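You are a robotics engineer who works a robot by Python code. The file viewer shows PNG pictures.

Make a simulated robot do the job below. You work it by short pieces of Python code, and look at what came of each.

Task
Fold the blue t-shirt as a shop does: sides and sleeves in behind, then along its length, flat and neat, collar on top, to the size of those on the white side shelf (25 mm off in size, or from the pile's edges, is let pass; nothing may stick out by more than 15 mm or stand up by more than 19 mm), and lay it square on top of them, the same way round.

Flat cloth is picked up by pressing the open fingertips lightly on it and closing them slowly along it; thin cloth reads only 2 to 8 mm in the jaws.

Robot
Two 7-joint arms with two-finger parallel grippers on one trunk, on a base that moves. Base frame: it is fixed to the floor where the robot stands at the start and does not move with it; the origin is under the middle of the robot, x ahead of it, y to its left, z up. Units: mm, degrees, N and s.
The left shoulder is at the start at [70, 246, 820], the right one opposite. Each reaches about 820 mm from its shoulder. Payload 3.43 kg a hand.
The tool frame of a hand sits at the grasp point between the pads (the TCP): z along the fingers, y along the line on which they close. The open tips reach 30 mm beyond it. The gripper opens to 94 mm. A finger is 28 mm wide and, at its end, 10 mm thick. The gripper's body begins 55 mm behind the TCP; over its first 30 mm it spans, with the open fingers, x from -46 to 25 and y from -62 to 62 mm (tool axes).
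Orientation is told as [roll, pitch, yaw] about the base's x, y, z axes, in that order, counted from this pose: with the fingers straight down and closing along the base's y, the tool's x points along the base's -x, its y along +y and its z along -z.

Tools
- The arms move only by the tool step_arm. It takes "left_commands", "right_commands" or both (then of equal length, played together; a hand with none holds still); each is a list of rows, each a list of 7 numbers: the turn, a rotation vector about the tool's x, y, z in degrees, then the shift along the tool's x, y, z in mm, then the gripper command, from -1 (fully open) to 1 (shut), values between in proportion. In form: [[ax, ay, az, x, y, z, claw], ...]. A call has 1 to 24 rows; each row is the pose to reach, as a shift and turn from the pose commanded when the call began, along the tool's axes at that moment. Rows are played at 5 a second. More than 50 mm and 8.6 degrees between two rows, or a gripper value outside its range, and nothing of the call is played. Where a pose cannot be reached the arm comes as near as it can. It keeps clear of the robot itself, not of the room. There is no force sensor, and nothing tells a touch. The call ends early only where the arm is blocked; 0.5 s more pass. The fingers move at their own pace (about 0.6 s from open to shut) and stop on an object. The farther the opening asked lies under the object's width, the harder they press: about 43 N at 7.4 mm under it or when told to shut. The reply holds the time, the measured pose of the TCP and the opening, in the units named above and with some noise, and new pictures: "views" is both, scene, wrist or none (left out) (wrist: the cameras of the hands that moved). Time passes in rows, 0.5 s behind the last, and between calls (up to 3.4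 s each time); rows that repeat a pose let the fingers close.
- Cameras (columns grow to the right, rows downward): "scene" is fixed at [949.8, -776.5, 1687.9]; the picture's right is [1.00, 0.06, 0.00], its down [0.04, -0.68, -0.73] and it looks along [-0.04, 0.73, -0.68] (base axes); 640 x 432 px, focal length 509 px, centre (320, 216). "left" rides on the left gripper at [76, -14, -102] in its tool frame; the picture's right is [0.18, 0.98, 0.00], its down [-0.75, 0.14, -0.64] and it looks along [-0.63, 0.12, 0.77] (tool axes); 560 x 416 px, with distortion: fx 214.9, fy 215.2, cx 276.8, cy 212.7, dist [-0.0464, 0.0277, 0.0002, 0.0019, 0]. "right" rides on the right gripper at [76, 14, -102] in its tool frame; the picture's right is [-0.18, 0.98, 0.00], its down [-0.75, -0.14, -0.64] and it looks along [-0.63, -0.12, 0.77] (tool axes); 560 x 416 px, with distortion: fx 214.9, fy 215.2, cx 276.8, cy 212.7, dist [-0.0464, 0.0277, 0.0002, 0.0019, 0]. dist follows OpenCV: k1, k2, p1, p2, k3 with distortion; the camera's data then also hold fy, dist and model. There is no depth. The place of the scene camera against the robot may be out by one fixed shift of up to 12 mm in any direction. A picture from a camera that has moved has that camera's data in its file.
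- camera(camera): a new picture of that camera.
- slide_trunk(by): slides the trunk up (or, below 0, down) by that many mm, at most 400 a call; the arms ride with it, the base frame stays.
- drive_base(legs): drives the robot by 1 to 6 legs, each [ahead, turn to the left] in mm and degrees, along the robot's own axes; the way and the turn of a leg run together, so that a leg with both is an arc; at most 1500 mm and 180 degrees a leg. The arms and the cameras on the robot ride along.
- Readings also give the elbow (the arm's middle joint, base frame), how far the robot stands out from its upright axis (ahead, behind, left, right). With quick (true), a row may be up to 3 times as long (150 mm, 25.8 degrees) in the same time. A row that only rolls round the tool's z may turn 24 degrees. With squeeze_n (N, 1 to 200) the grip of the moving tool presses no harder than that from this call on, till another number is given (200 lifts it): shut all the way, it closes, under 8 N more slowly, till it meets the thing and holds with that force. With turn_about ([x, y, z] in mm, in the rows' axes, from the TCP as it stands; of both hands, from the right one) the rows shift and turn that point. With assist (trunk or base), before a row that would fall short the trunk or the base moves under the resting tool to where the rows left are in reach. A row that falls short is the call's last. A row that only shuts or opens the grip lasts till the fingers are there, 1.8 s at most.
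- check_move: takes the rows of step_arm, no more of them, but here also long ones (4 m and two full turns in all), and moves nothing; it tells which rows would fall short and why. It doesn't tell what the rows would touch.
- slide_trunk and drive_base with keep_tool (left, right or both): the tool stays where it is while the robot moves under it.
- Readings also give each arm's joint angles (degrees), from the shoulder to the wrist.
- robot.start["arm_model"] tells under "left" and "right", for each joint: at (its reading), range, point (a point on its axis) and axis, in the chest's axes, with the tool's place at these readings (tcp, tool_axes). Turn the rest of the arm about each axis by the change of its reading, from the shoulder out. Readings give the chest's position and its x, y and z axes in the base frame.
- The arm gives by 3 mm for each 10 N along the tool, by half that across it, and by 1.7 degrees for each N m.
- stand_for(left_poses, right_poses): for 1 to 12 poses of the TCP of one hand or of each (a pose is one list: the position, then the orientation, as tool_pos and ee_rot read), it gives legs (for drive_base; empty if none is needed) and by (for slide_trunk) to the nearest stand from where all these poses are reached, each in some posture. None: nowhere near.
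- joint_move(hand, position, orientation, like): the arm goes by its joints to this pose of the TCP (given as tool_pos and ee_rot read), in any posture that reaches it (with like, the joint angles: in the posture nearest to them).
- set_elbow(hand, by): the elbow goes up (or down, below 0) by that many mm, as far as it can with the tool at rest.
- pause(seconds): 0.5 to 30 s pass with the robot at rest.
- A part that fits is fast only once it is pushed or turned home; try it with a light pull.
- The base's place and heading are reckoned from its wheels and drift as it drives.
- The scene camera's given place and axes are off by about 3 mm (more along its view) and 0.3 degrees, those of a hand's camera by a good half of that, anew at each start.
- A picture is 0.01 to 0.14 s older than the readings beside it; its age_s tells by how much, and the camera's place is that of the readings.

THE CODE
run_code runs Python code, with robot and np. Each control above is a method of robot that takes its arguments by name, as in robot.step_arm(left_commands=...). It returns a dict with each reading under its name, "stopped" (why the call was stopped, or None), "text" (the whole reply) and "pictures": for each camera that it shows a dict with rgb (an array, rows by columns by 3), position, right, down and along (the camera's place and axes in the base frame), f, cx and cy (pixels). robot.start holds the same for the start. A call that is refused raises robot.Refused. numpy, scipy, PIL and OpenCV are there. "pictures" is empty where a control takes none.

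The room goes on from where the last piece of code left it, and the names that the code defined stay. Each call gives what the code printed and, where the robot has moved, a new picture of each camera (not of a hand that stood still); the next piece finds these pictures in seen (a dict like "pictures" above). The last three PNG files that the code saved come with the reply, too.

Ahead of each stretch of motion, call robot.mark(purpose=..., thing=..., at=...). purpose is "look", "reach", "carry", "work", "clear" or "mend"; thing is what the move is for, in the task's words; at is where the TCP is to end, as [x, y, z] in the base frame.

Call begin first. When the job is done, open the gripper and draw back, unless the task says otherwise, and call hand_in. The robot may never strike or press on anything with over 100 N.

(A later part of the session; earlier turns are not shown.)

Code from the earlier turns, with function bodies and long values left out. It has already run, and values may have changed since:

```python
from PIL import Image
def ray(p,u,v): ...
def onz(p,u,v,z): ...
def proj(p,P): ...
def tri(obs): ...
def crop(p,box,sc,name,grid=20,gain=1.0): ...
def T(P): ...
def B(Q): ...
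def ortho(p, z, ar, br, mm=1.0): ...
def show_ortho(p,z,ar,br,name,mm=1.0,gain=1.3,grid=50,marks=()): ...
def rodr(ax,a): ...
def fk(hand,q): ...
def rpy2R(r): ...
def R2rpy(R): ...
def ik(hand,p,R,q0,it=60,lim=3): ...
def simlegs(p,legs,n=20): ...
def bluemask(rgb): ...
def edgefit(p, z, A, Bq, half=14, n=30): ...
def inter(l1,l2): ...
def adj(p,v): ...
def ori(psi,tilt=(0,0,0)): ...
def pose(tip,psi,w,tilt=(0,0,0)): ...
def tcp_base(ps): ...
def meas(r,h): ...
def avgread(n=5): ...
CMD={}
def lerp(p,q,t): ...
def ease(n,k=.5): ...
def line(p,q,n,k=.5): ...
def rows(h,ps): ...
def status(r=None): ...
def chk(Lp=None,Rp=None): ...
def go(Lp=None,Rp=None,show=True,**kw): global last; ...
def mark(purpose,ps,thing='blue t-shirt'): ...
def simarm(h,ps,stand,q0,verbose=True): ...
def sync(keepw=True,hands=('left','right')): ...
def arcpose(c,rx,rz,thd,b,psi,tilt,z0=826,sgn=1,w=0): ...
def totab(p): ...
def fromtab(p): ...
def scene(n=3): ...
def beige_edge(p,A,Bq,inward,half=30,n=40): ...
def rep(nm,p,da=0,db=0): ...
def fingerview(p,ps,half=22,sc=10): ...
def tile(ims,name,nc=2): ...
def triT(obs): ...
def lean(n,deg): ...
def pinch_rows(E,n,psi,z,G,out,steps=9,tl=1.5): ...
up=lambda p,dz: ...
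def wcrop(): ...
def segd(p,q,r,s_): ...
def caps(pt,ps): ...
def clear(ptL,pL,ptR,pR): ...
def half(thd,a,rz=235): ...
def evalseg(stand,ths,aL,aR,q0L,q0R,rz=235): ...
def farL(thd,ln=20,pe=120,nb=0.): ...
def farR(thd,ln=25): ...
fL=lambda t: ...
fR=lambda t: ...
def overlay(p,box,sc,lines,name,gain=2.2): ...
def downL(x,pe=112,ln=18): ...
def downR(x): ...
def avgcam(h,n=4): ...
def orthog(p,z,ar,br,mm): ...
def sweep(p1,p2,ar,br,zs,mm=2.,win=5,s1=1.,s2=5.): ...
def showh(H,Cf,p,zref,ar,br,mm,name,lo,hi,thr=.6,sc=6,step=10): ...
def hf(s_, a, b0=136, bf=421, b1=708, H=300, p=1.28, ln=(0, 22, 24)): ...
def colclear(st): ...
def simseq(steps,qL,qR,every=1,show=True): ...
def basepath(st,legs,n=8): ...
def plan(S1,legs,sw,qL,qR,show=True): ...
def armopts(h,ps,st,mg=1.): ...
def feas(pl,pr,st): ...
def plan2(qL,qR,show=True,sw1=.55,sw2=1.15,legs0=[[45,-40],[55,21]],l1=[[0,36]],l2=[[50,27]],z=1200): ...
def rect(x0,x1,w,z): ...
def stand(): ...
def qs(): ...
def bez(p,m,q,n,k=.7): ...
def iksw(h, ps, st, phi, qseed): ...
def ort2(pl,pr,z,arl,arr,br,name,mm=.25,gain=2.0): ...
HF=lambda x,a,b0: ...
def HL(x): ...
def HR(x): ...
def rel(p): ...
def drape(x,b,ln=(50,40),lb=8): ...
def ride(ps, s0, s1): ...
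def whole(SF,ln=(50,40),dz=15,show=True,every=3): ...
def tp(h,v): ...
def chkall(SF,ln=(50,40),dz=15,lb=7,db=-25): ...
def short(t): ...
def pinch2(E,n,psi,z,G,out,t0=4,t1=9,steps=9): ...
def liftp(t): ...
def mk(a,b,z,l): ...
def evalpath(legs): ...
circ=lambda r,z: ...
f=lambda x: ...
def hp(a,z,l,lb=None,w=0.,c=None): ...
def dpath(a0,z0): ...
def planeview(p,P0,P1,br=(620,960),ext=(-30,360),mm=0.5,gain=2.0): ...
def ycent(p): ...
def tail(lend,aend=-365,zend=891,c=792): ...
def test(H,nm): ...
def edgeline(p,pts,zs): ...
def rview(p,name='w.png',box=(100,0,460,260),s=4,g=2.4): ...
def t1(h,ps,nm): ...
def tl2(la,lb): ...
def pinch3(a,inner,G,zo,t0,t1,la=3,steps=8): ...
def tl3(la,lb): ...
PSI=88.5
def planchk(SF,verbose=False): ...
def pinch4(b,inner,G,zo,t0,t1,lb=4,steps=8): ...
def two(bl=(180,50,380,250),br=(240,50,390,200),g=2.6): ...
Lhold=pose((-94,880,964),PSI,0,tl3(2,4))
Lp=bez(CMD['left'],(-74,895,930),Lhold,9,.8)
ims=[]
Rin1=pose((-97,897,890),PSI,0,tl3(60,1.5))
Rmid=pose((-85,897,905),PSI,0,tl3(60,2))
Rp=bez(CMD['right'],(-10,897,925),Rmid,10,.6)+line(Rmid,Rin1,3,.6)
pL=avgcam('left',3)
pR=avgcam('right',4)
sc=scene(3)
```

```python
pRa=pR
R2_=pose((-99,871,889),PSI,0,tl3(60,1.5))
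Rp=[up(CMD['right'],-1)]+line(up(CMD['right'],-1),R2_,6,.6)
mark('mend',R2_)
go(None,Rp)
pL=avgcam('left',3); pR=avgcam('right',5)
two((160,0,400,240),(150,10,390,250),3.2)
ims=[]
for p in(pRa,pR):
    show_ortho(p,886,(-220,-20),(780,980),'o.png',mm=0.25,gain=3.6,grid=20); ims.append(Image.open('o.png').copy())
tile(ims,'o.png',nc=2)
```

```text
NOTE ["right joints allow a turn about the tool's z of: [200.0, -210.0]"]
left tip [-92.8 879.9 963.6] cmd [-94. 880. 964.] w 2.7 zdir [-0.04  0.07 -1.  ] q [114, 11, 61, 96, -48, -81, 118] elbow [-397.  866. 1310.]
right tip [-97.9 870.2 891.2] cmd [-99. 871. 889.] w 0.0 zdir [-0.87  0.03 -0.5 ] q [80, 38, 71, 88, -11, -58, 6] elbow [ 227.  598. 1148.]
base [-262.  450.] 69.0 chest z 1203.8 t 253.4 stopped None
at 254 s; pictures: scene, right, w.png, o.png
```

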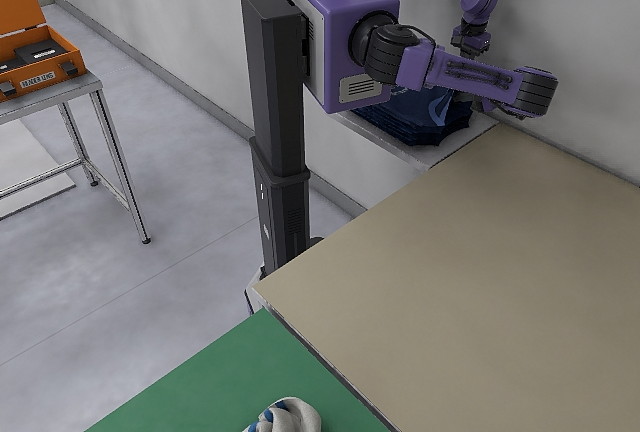

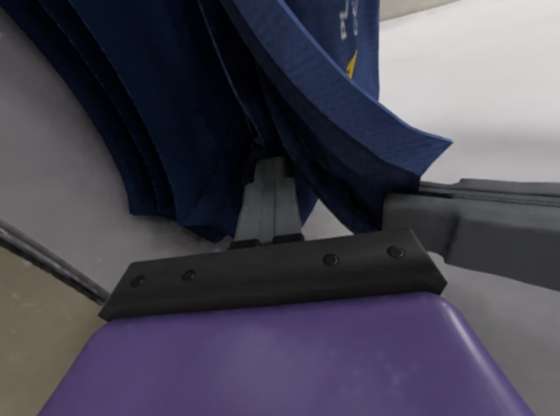

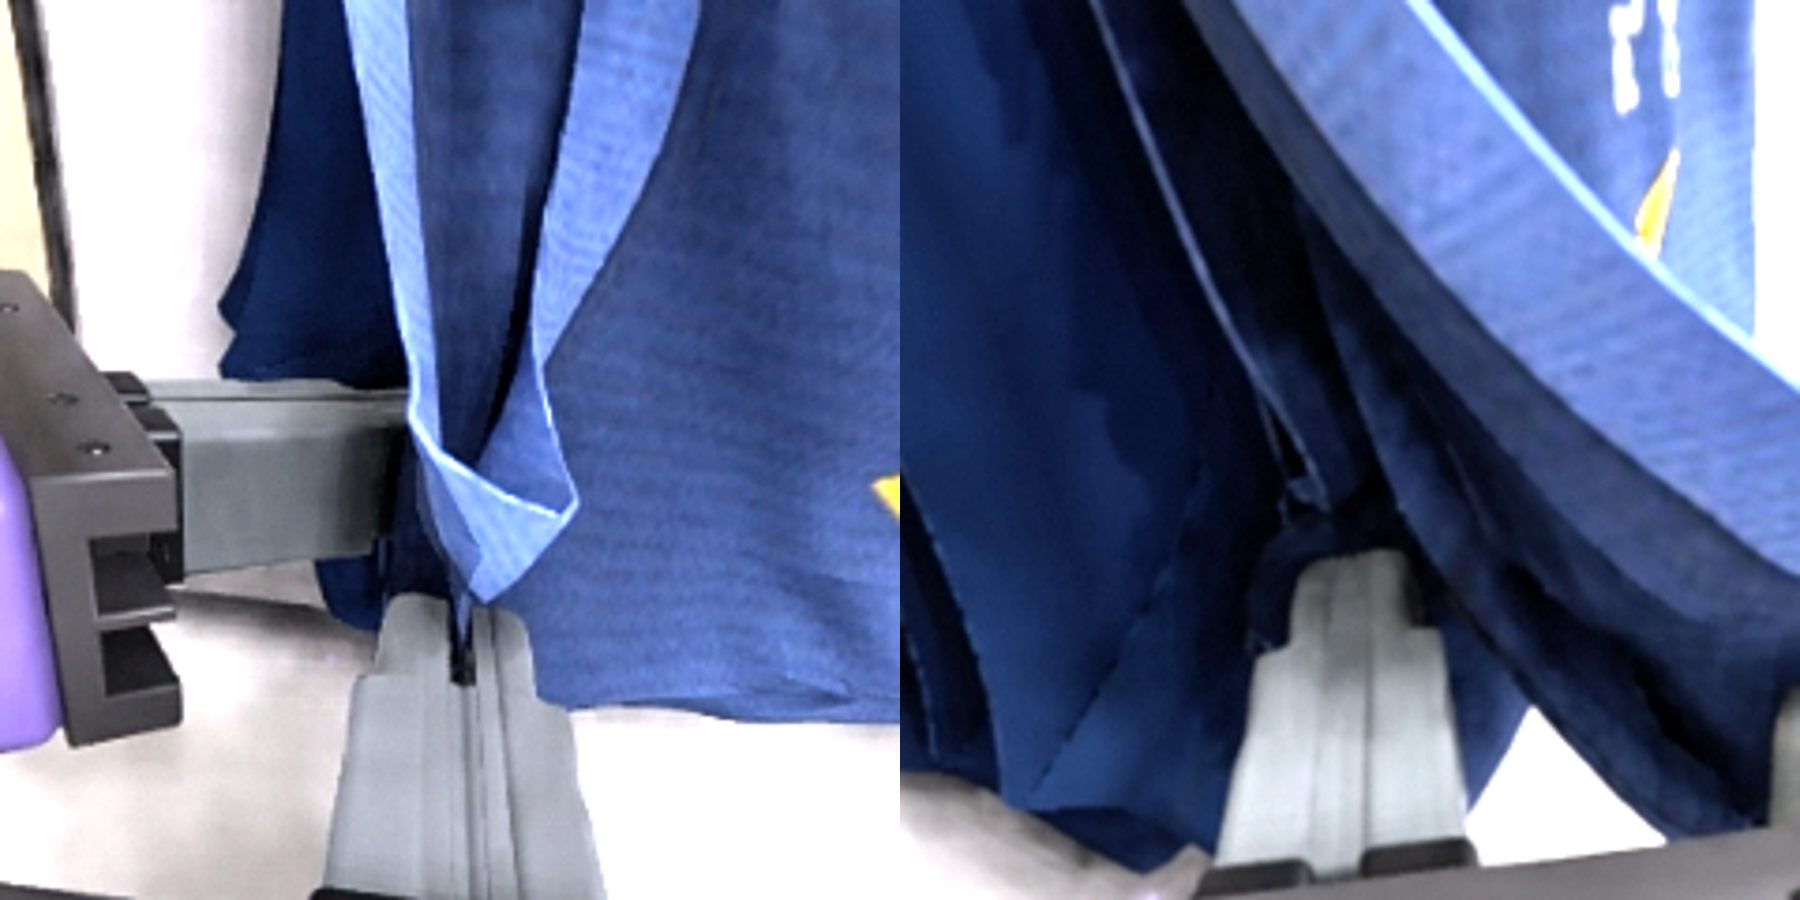

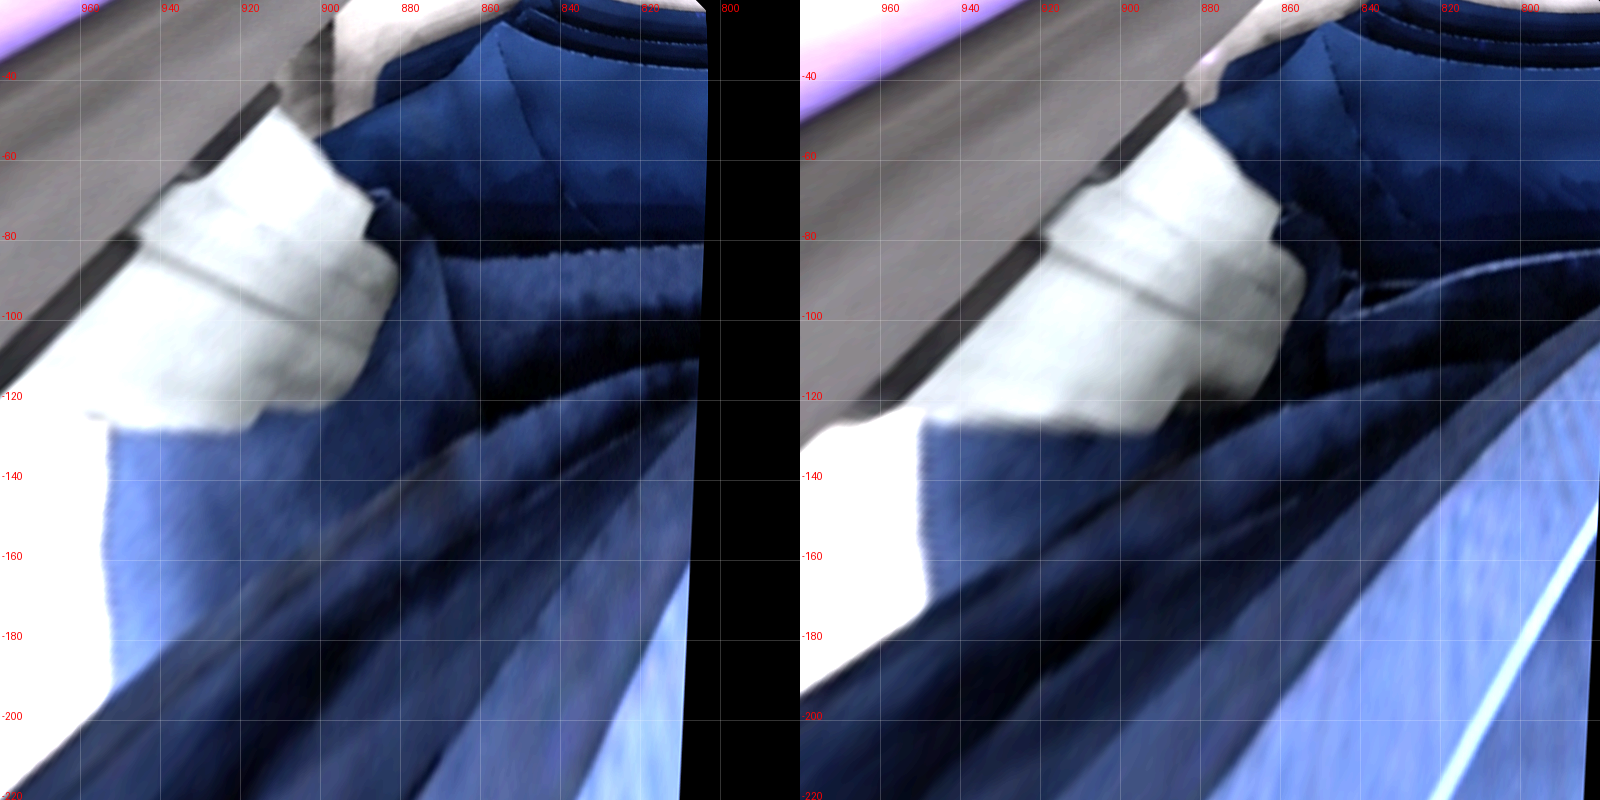

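```python
R3_=pose((-97,897,889),PSI,0,tl3(60,1.5))
Rp=line(CMD['right'],R3_,6,.6)
Rout=pose((-30,890,925),PSI,30,tl3(48,4))
R4_=up(R3_,8); Rp+=[R4_]+bez(R4_,(-80,895,915),Rout,6,.6)
Rp=[(p[0],p[1],0. if i<9 else p[2]) for i,p in enumerate(Rp)]
chk(None,Rp); r,_,_=simseq([(CMD['left'],p,stand()) for p in Rp],*qs(),3)
mark('mend',Rout)
go(None,Rp)
pL=avgcam('left',4); pR=avgcam('right',6)
two((160,0,400,240),(190,0,430,240),3.2)
ims=[]
for p in(pR,pL):
    show_ortho(p,884,(-220,-20),(780,980),'o.png',mm=0.25,gain=3.6,grid=20); ims.append(Image.open('o.png').copy())
tile(ims,'o.png',nc=2)
```

```text
every row is in reach
0 [-94. 880. 964.] [-262  450   69 1204] e0/0 d15 w21 c151 [114, 11, 61, 96, -48, -81, 118] [79, 37, 71, 86, -11, -58, 6]
3 [-94. 880. 964.] [-262  450   69 1204] e0/0 d16 w8 c151 [114, 11, 61, 96, -48, -81, 118] [79, 35, 72, 82, -9, -61, 7]
6 [-94. 880. 964.] [-262  450   69 1204] e0/0 d10 w0 c151 [114, 11, 61, 96, -48, -81, 118] [80, 34, 72, 81, -8, -62, 8]
9 [-94. 880. 964.] [-262  450   69 1204] e0/0 d4 w5 c151 [114, 11, 61, 96, -48, -81, 118] [86, 38, 69, 86, -13, -60, 12]
12 [-94. 880. 964.] [-262  450   69 1204] e0/0 d21 w11 c151 [114, 11, 61, 96, -48, -81, 118] [92, 42, 65, 89, -17, -61, 16]
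NOTE ["right joints allow a turn about the tool's z of: [200.0, -220.0]"]
left tip [-92.6 879.7 963.6] cmd [-94. 880. 964.] w 2.7 zdir [-0.04  0.07 -1.  ] q [114, 11, 61, 96, -48, -81, 118] elbow [-397.  869. 1311.]
right tip [-30.2 888.6 925.4] cmd [-30. 890. 925.] w 29.6 zdir [-0.74  0.07 -0.67] q [92, 42, 66, 89, -18, -61, 16] elbow [ 239.  581. 1199.]
base [-262.  450.] 69.0 chest z 1206.0 t 256.6 stopped None
at 257 s; pictures: scene, right, w.png, o.png
```

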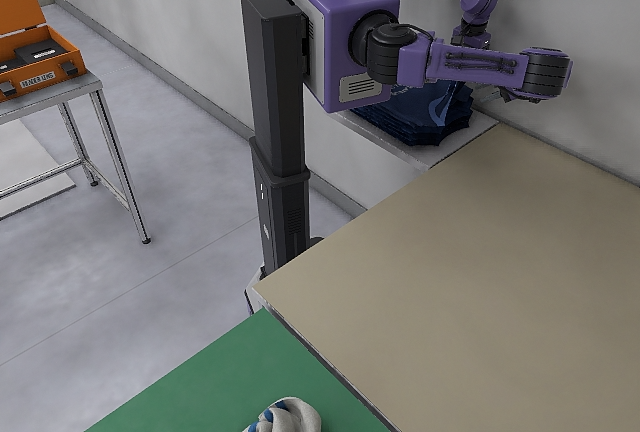

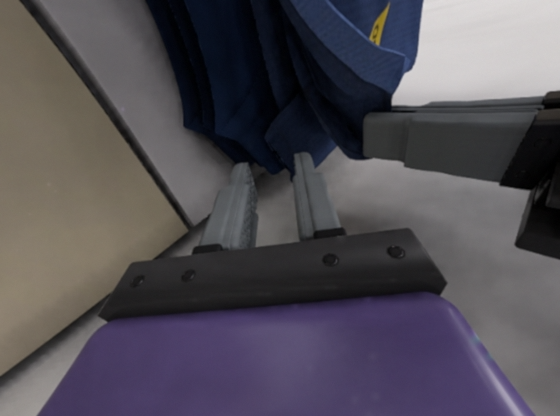

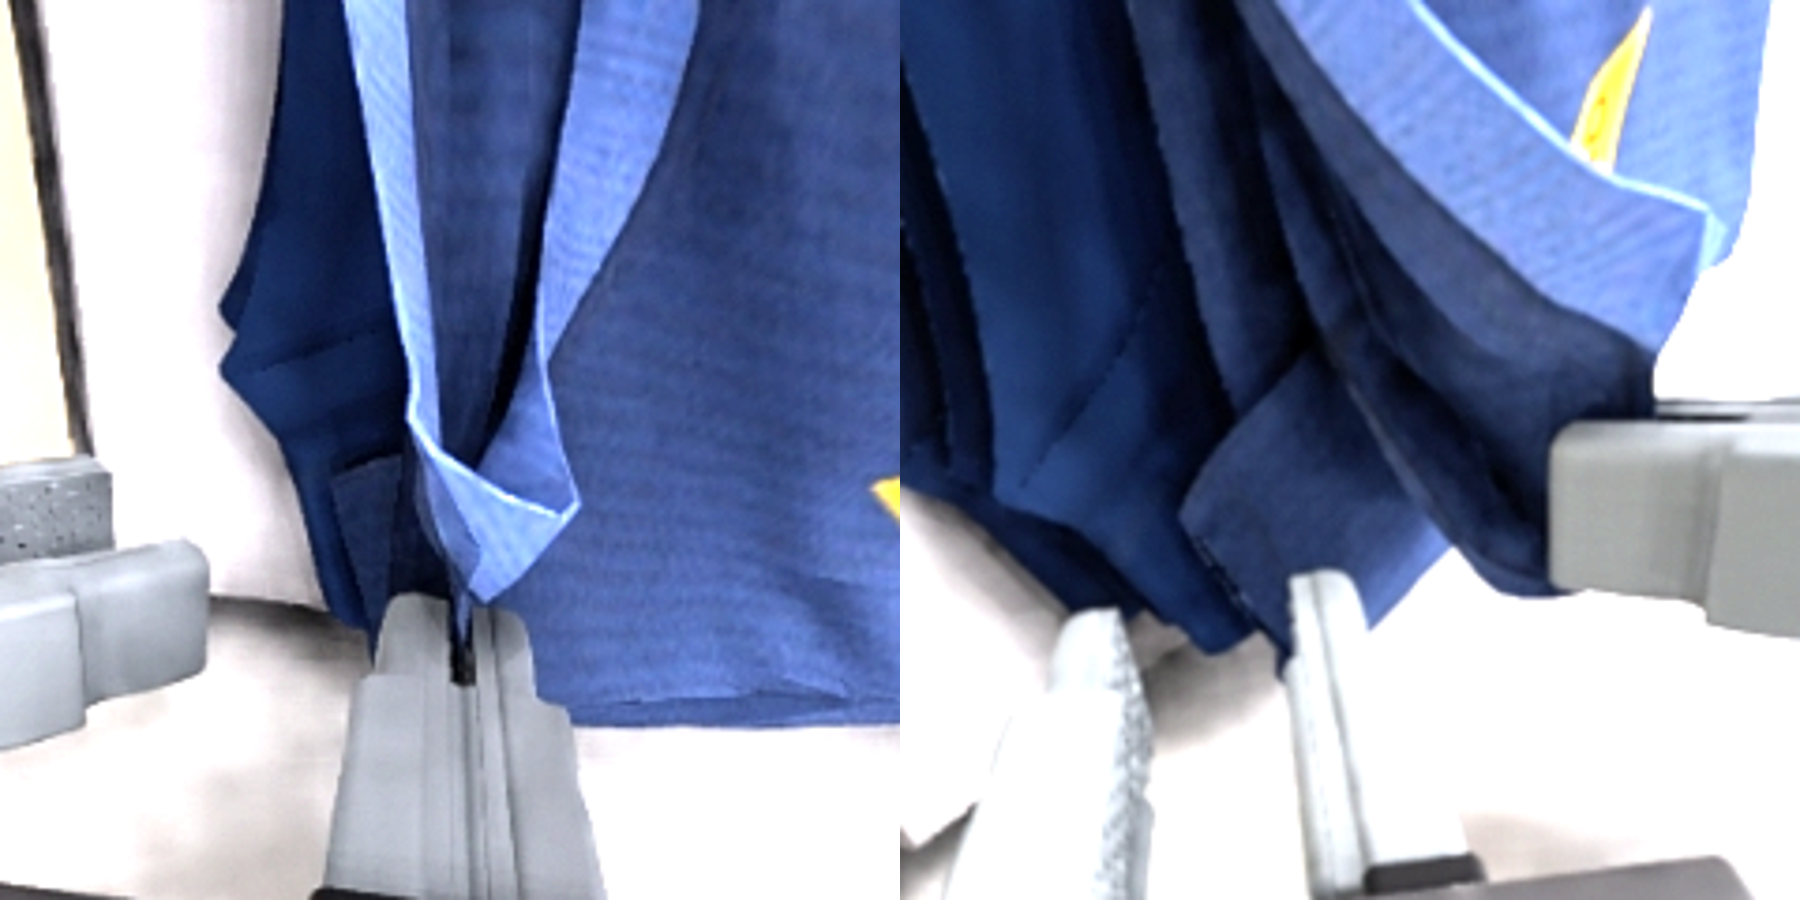

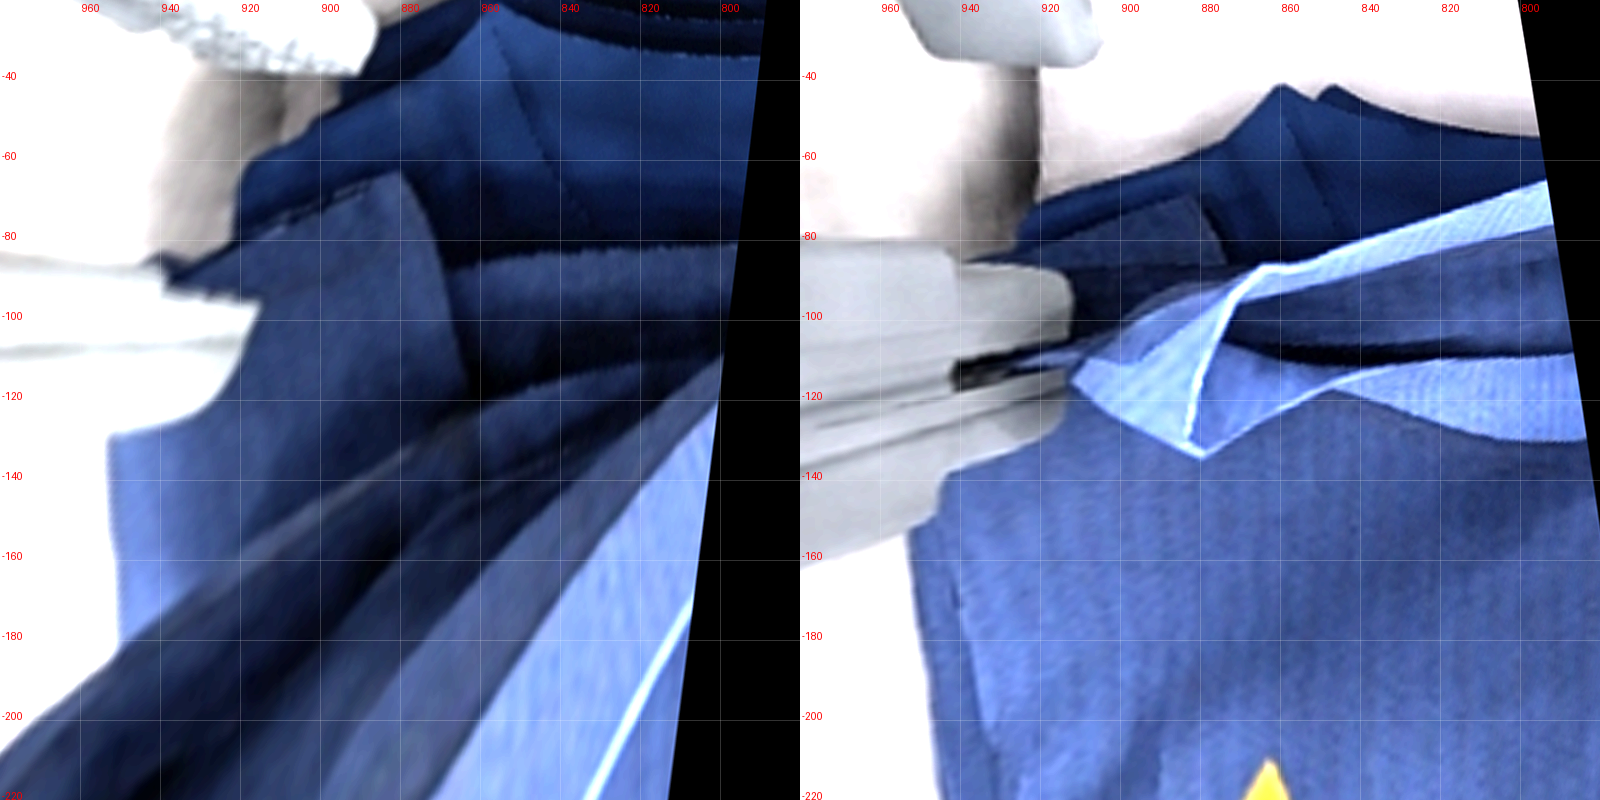

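```python
Lh2=pose((-150,846,964),PSI,0,tl3(-32,3))
s5,c5=pinch4(888,-89,33,880,6,12,lb=2)
Rpre=up(s5,22)
Lp=line(CMD['left'],Lh2,9,.7)+[Lh2]*3
Rp=[CMD['right']]*2+bez(CMD['right'],(-55,888,925),Rpre,10,.6)
Rdr=pose((-92,828,896),PSI,0,tl3(35,0))
chk(Lp+[Lh2]*5,Rp+[s5,c5[4],c5[-1],lerp(c5[-1],Rdr,.5),Rdr])
r,_,_=simseq([(a,b,stand()) for a,b in zip(Lp+[Lh2]*4,Rp+[s5,c5[-1],lerp(c5[-1],Rdr,.5),Rdr])],*qs(),1)
```

```text
every row is in reach
0 [-97. 878. 964.] [-262  450   69 1206] e0/0 d27 w11 c151 [114, 13, 61, 99, -50, -78, 118] [92, 42, 66, 89, -18, -61, 16]
1 [-103.  875.  964.] [-262  450   69 1206] e0/0 d36 w11 c151 [114, 16, 62, 103, -54, -74, 119] [92, 42, 66, 89, -18, -61, 16]
2 [-110.  870.  964.] [-262  450   69 1206] e0/0 d43 w11 c151 [115, 21, 62, 108, -59, -69, 119] [94, 41, 64, 90, -20, -60, 18]
3 [-118.  866.  964.] [-262  450   69 1206] e0/0 d48 w11 c151 [115, 26, 61, 114, -65, -64, 120] [97, 40, 62, 92, -23, -58, 22]
4 [-126.  860.  964.] [-262  450   69 1206] e0/0 d53 w11 c151 [114, 32, 61, 119, -71, -59, 120] [100, 37, 60, 94, -27, -56, 26]
5 [-134.  856.  964.] [-262  450   69 1206] e0/0 d55 w11 c151 [114, 37, 60, 124, -78, -54, 121] [104, 34, 57, 95, -31, -55, 31]
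6 [-141.  851.  964.] [-262  450   69 1206] e0/0 d55 w11 c151 [113, 42, 59, 128, -84, -50, 121] [107, 30, 54, 96, -35, -54, 37]
7 [-147.  848.  964.] [-262  450   69 1206] e0/0 d52 w11 c151 [112, 46, 59, 130, -89, -47, 121] [110, 26, 51, 97, -38, -53, 42]
8 [-150.  846.  964.] [-262  450   69 1206] e0/0 d47 w11 c151 [111, 48, 58, 132, -92, -45, 121] [113, 21, 49, 97, -40, -53, 47]
9 [-150.  846.  964.] [-262  450   69 1206] e0/0 d37 w10 c151 [111, 48, 58, 132, -92, -45, 121] [115, 17, 47, 97, -42, -53, 52]
10 [-150.  846.  964.] [-262  450   69 1206] e0/0 d28 w10 c151 [111, 48, 58, 132, -92, -45, 121] [116, 13, 46, 96, -43, -54, 55]
11 [-150.  846.  964.] [-262  450   69 1206] e0/0 d22 w10 c151 [111, 48, 58, 132, -92, -45, 121] [117, 11, 45, 96, -43, -55, 57]
12 [-150.  846.  964.] [-262  450   69 1206] e0/0 d24 w10 c151 [111, 48, 58, 132, -92, -45, 121] [114, 10, 44, 95, -45, -52, 57]
13 [-150.  846.  964.] [-262  450   69 1206] e0/0 d24 w10 c151 [111, 48, 58, 132, -92, -45, 121] [111, 13, 47, 95, -44, -50, 53]
14 [-150.  846.  964.] [-262  450   69 1206] e0/0 d37 w32 c151 [111, 48, 58, 132, -92, -45, 121] [108, 25, 50, 101, -42, -47, 44]
15 [-150.  846.  964.] [-262  450   69 1206] e0/0 d48 w32 c151 [111, 48, 58, 132, -92, -45, 121] [102, 36, 54, 106, -37, -47, 34]
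at 257 s; pictures: scene
```

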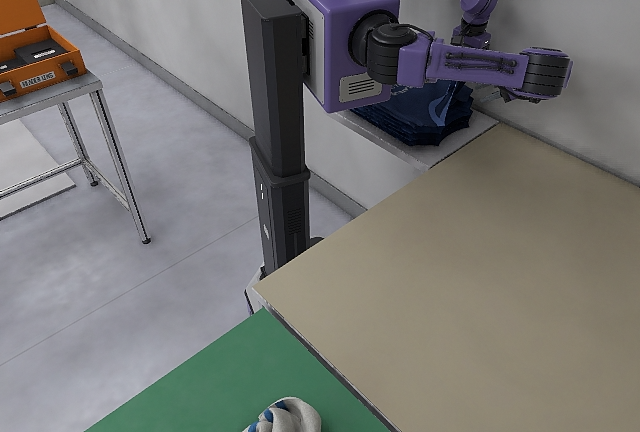

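```python
mark('mend',Rpre)
go(Lp,Rp)
pL=avgcam('left',4); pR=avgcam('right',6)
two((120,0,400,280),(190,20,410,240),3.2)
show_ortho(pR,883,(-200,-20),(780,980),'o.png',mm=0.2,gain=3.6,grid=20); print(T(pR['position']).round(0))
```

```text
NOTE ["left joints allow a turn about the tool's z of: [290.0, -50.0]", "right joints allow a turn about the tool's z of: [160.0, -250.0]"]
left tip [-151.4  845.8  964.3] cmd [-150.  846.  964.] w 2.5 zdir [ 0.53  0.06 -0.85] q [111, 49, 59, 132, -92, -46, 121] elbow [-585.  865. 1264.]
right tip [-70.6 886.8 904.8] cmd [-72.6 888.  904.2] w 32.4 zdir [-0.1   0.03 -0.99] q [117, 11, 46, 96, -43, -55, 57] elbow [ 122.  663. 1314.]
base [-262.  450.] 69.0 chest z 1204.0 t 259.7 stopped None
[ -75.  808. 1037.]
at 260 s; pictures: scene, right, left, w.png, o.png
```

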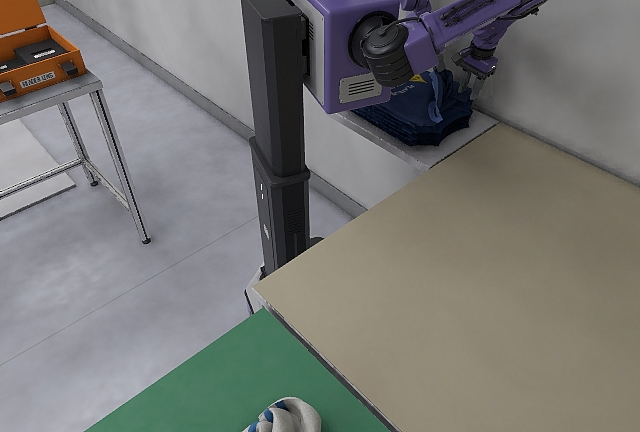

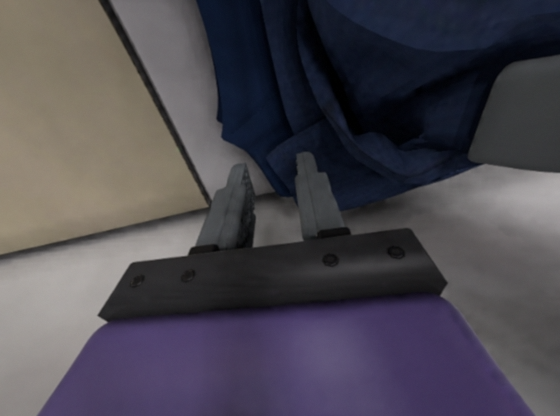

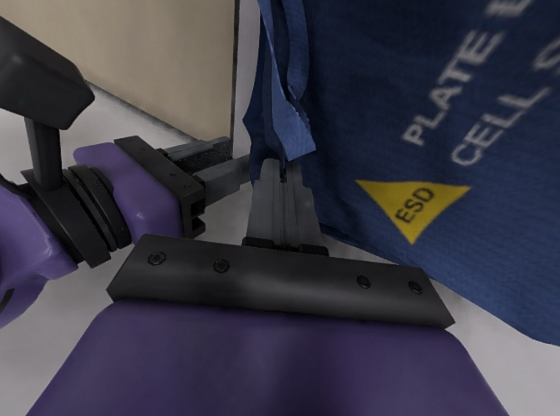

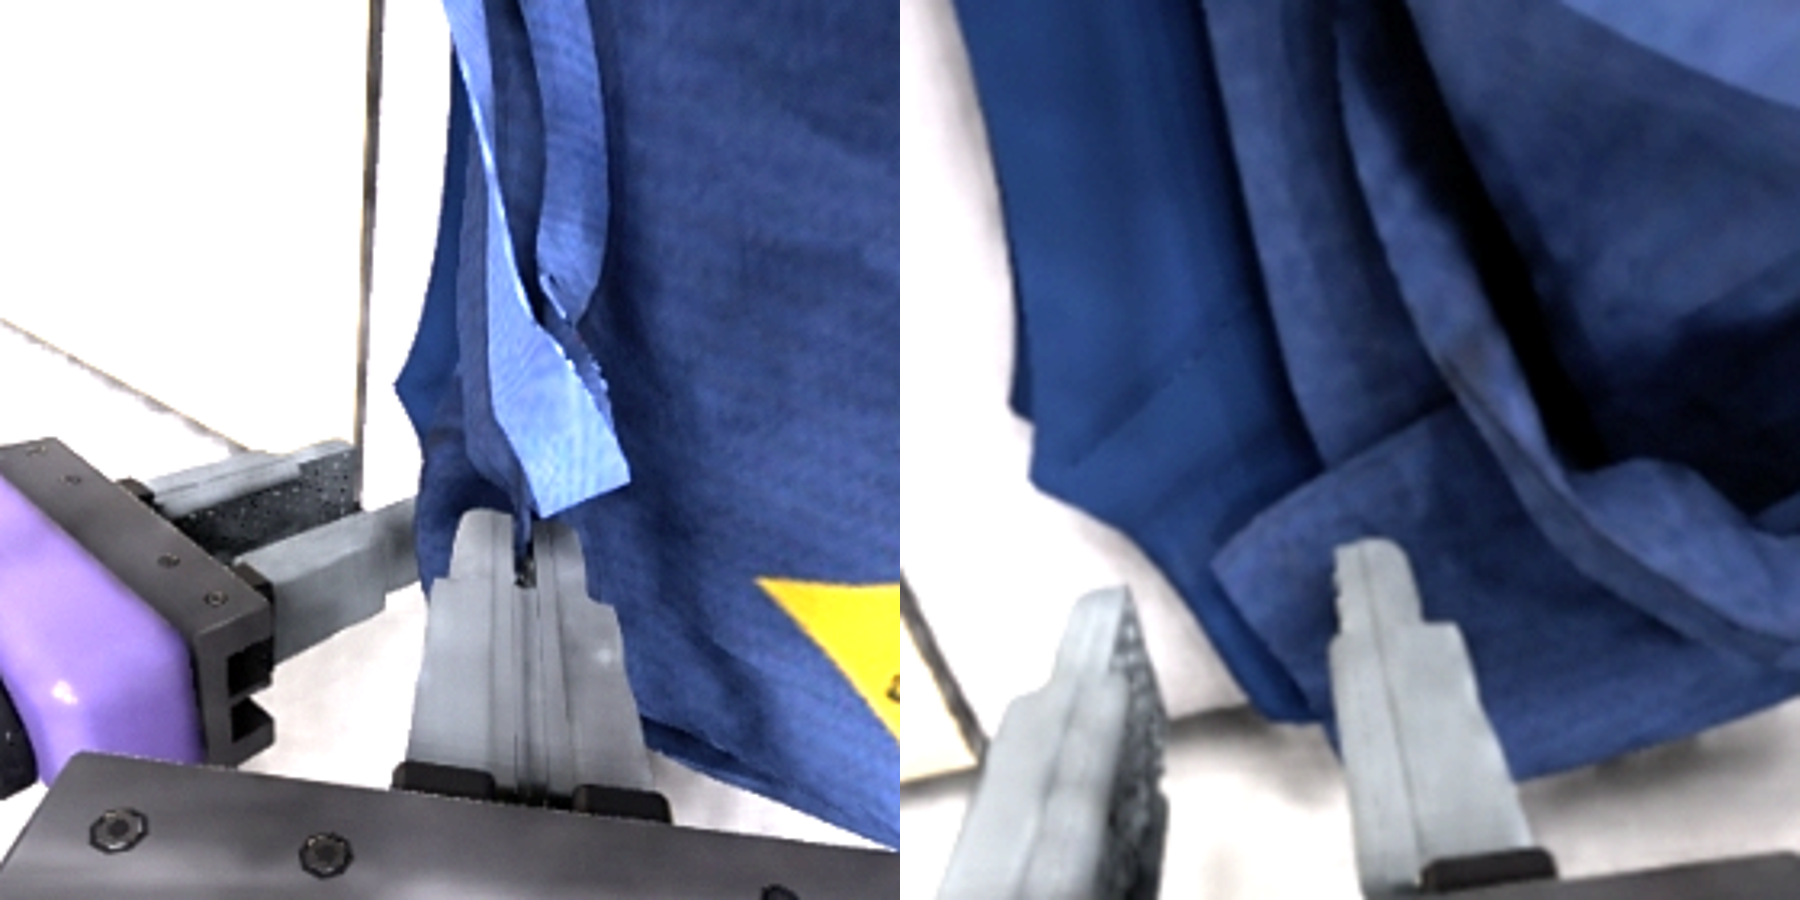

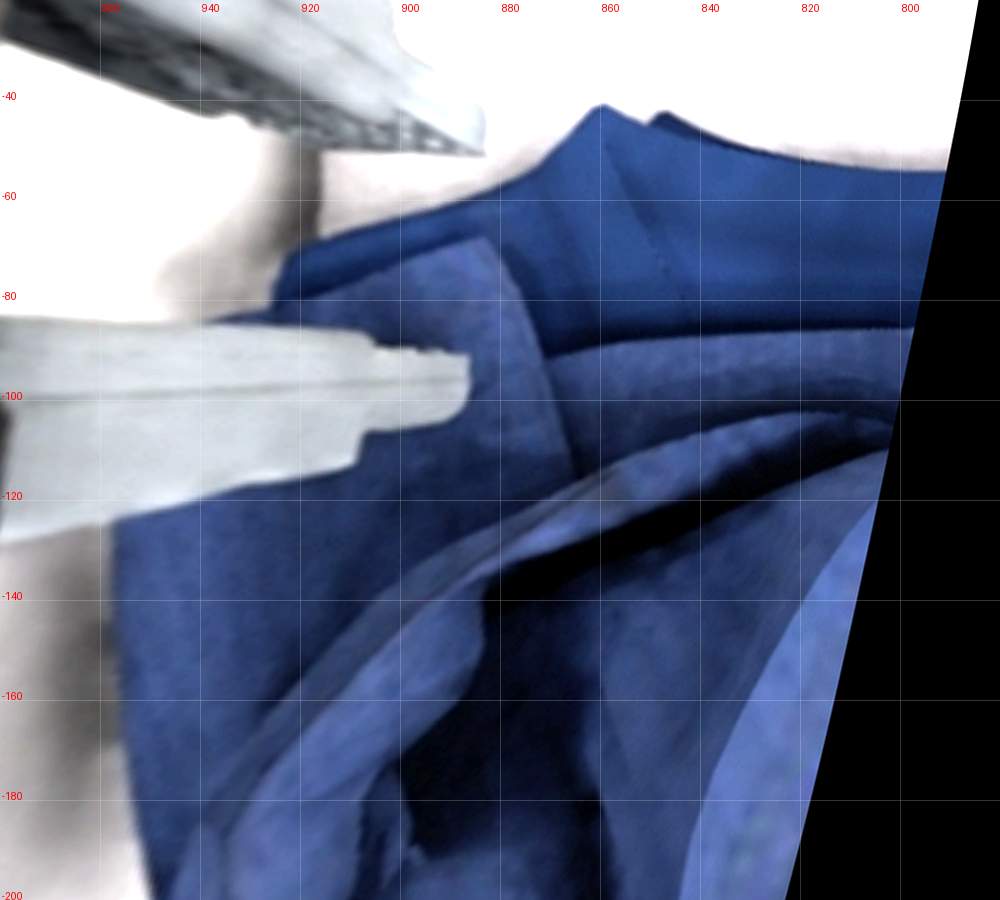

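```python
s5,c5=pinch4(890,-92,33,879,4,10,lb=1)
Rp=line(CMD['right'],s5,4,.7)+c5
chk(None,Rp); mark('mend',c5[-1])
go(None,Rp)
pL=avgcam('left',3); pR=avgcam('right',6)
two((120,0,400,280),(190,40,370,220),3.4)
```

```text
every row is in reach
NOTE ["right joints allow a turn about the tool's z of: [160.0, -250.0]"]
left tip [-151.6  845.9  964.3] cmd [-150.  846.  964.] w 2.5 zdir [ 0.53  0.06 -0.85] q [111, 49, 59, 132, -92, -46, 121] elbow [-585.  865. 1264.]
right tip [-89.  888.7 882.5] cmd [-89.5 890.  880.3] w 1.5 zdir [-0.17  0.02 -0.98] q [112, 10, 46, 94, -42, -52, 54] elbow [ 120.  670. 1297.]
base [-262.  450.] 69.0 chest z 1204.0 t 263.1 stopped None
at 263 s; pictures: scene, right, w.png
```

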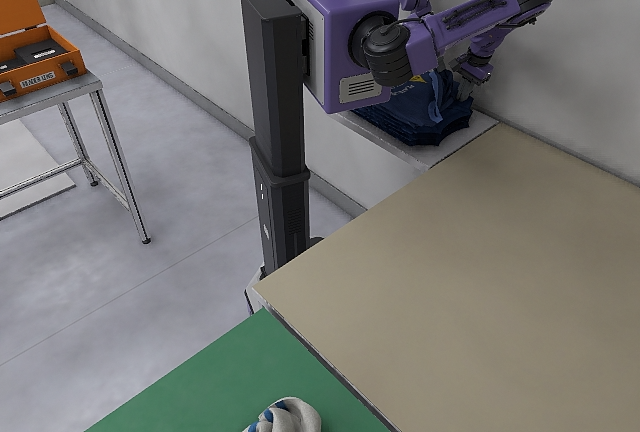

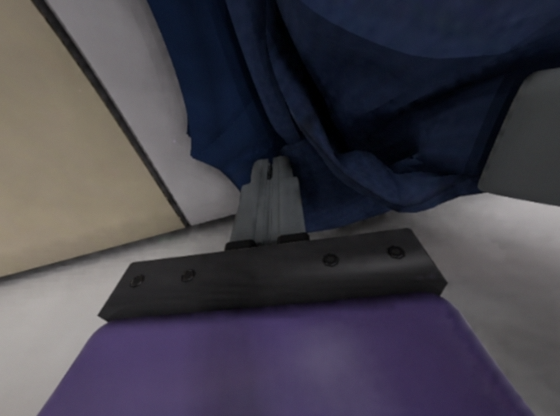

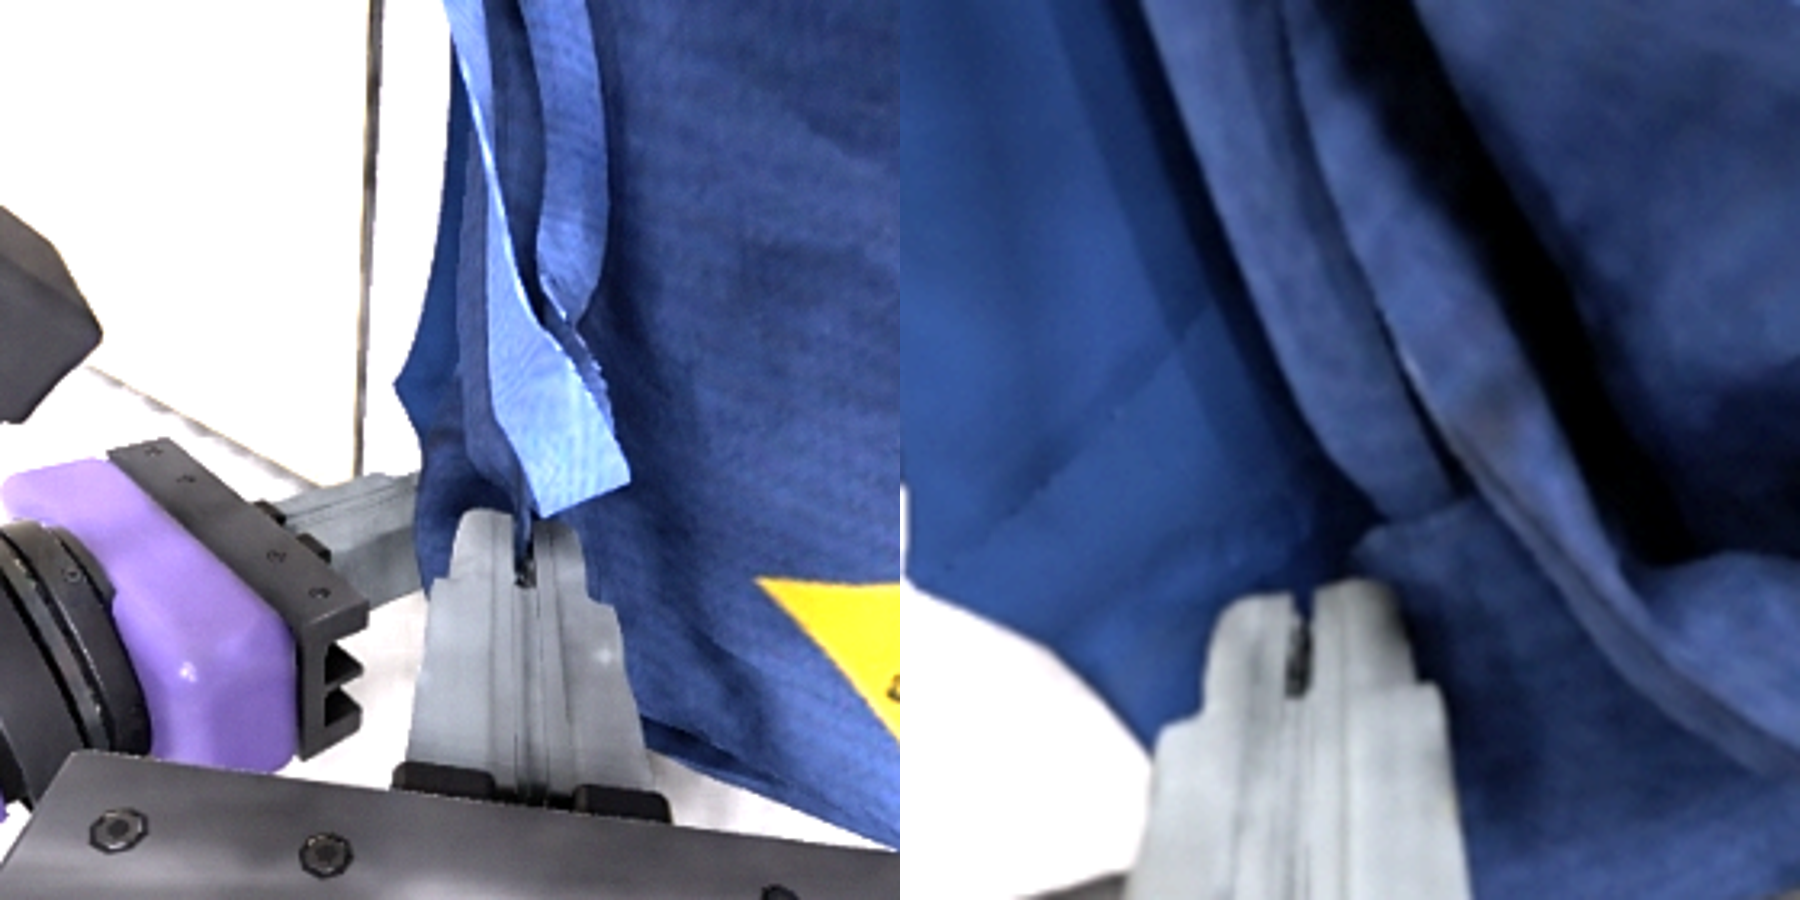

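```python
pRa=pR; pLa=pL
Rd1=pose((-92,862,892),PSI-5,0,tl3(22,0))
Rp=bez(CMD['right'],(-89,886,893),Rd1,7,.6)
chk(None,Rp); mark('mend',Rd1)
go(None,Rp)
pL=avgcam('left',3); pR=avgcam('right',6); sc=scene(3)
two((200,60,480,340),(190,40,410,260),3.4)
ims=[]
for p in(pRa,pR):
    show_ortho(p,888,(-260,-40),(780,980),'o.png',mm=0.25,gain=3.6,grid=20); ims.append(Image.open('o.png').copy())
tile(ims,'o.png',nc=2); crop(sc,(400,60,500,150),10,'s.png',gain=3.0,grid=10); print(T(pRa['position']).round(0),T(pR['position']).round(0))
```

```text
every row is in reach
NOTE ["right joints allow a turn about the tool's z of: [180.0, -250.0]"]
left tip [-151.5  845.9  964.3] cmd [-150.  846.  964.] w 2.5 zdir [ 0.53  0.06 -0.85] q [111, 49, 59, 132, -91, -46, 121] elbow [-585.  865. 1264.]
right tip [-92.3 860.2 892.4] cmd [-92. 862. 892.] w 1.5 zdir [-0.37 -0.   -0.93] q [110, 22, 50, 100, -39, -49, 50] elbow [ 170.  645. 1275.]
base [-262.  450.] 69.0 chest z 1203.0 t 265.0 stopped None
[ -83.  811. 1014.] [ -65.  787. 1025.]
at 265 s; pictures: scene, right, w.png, o.png, s.png
```

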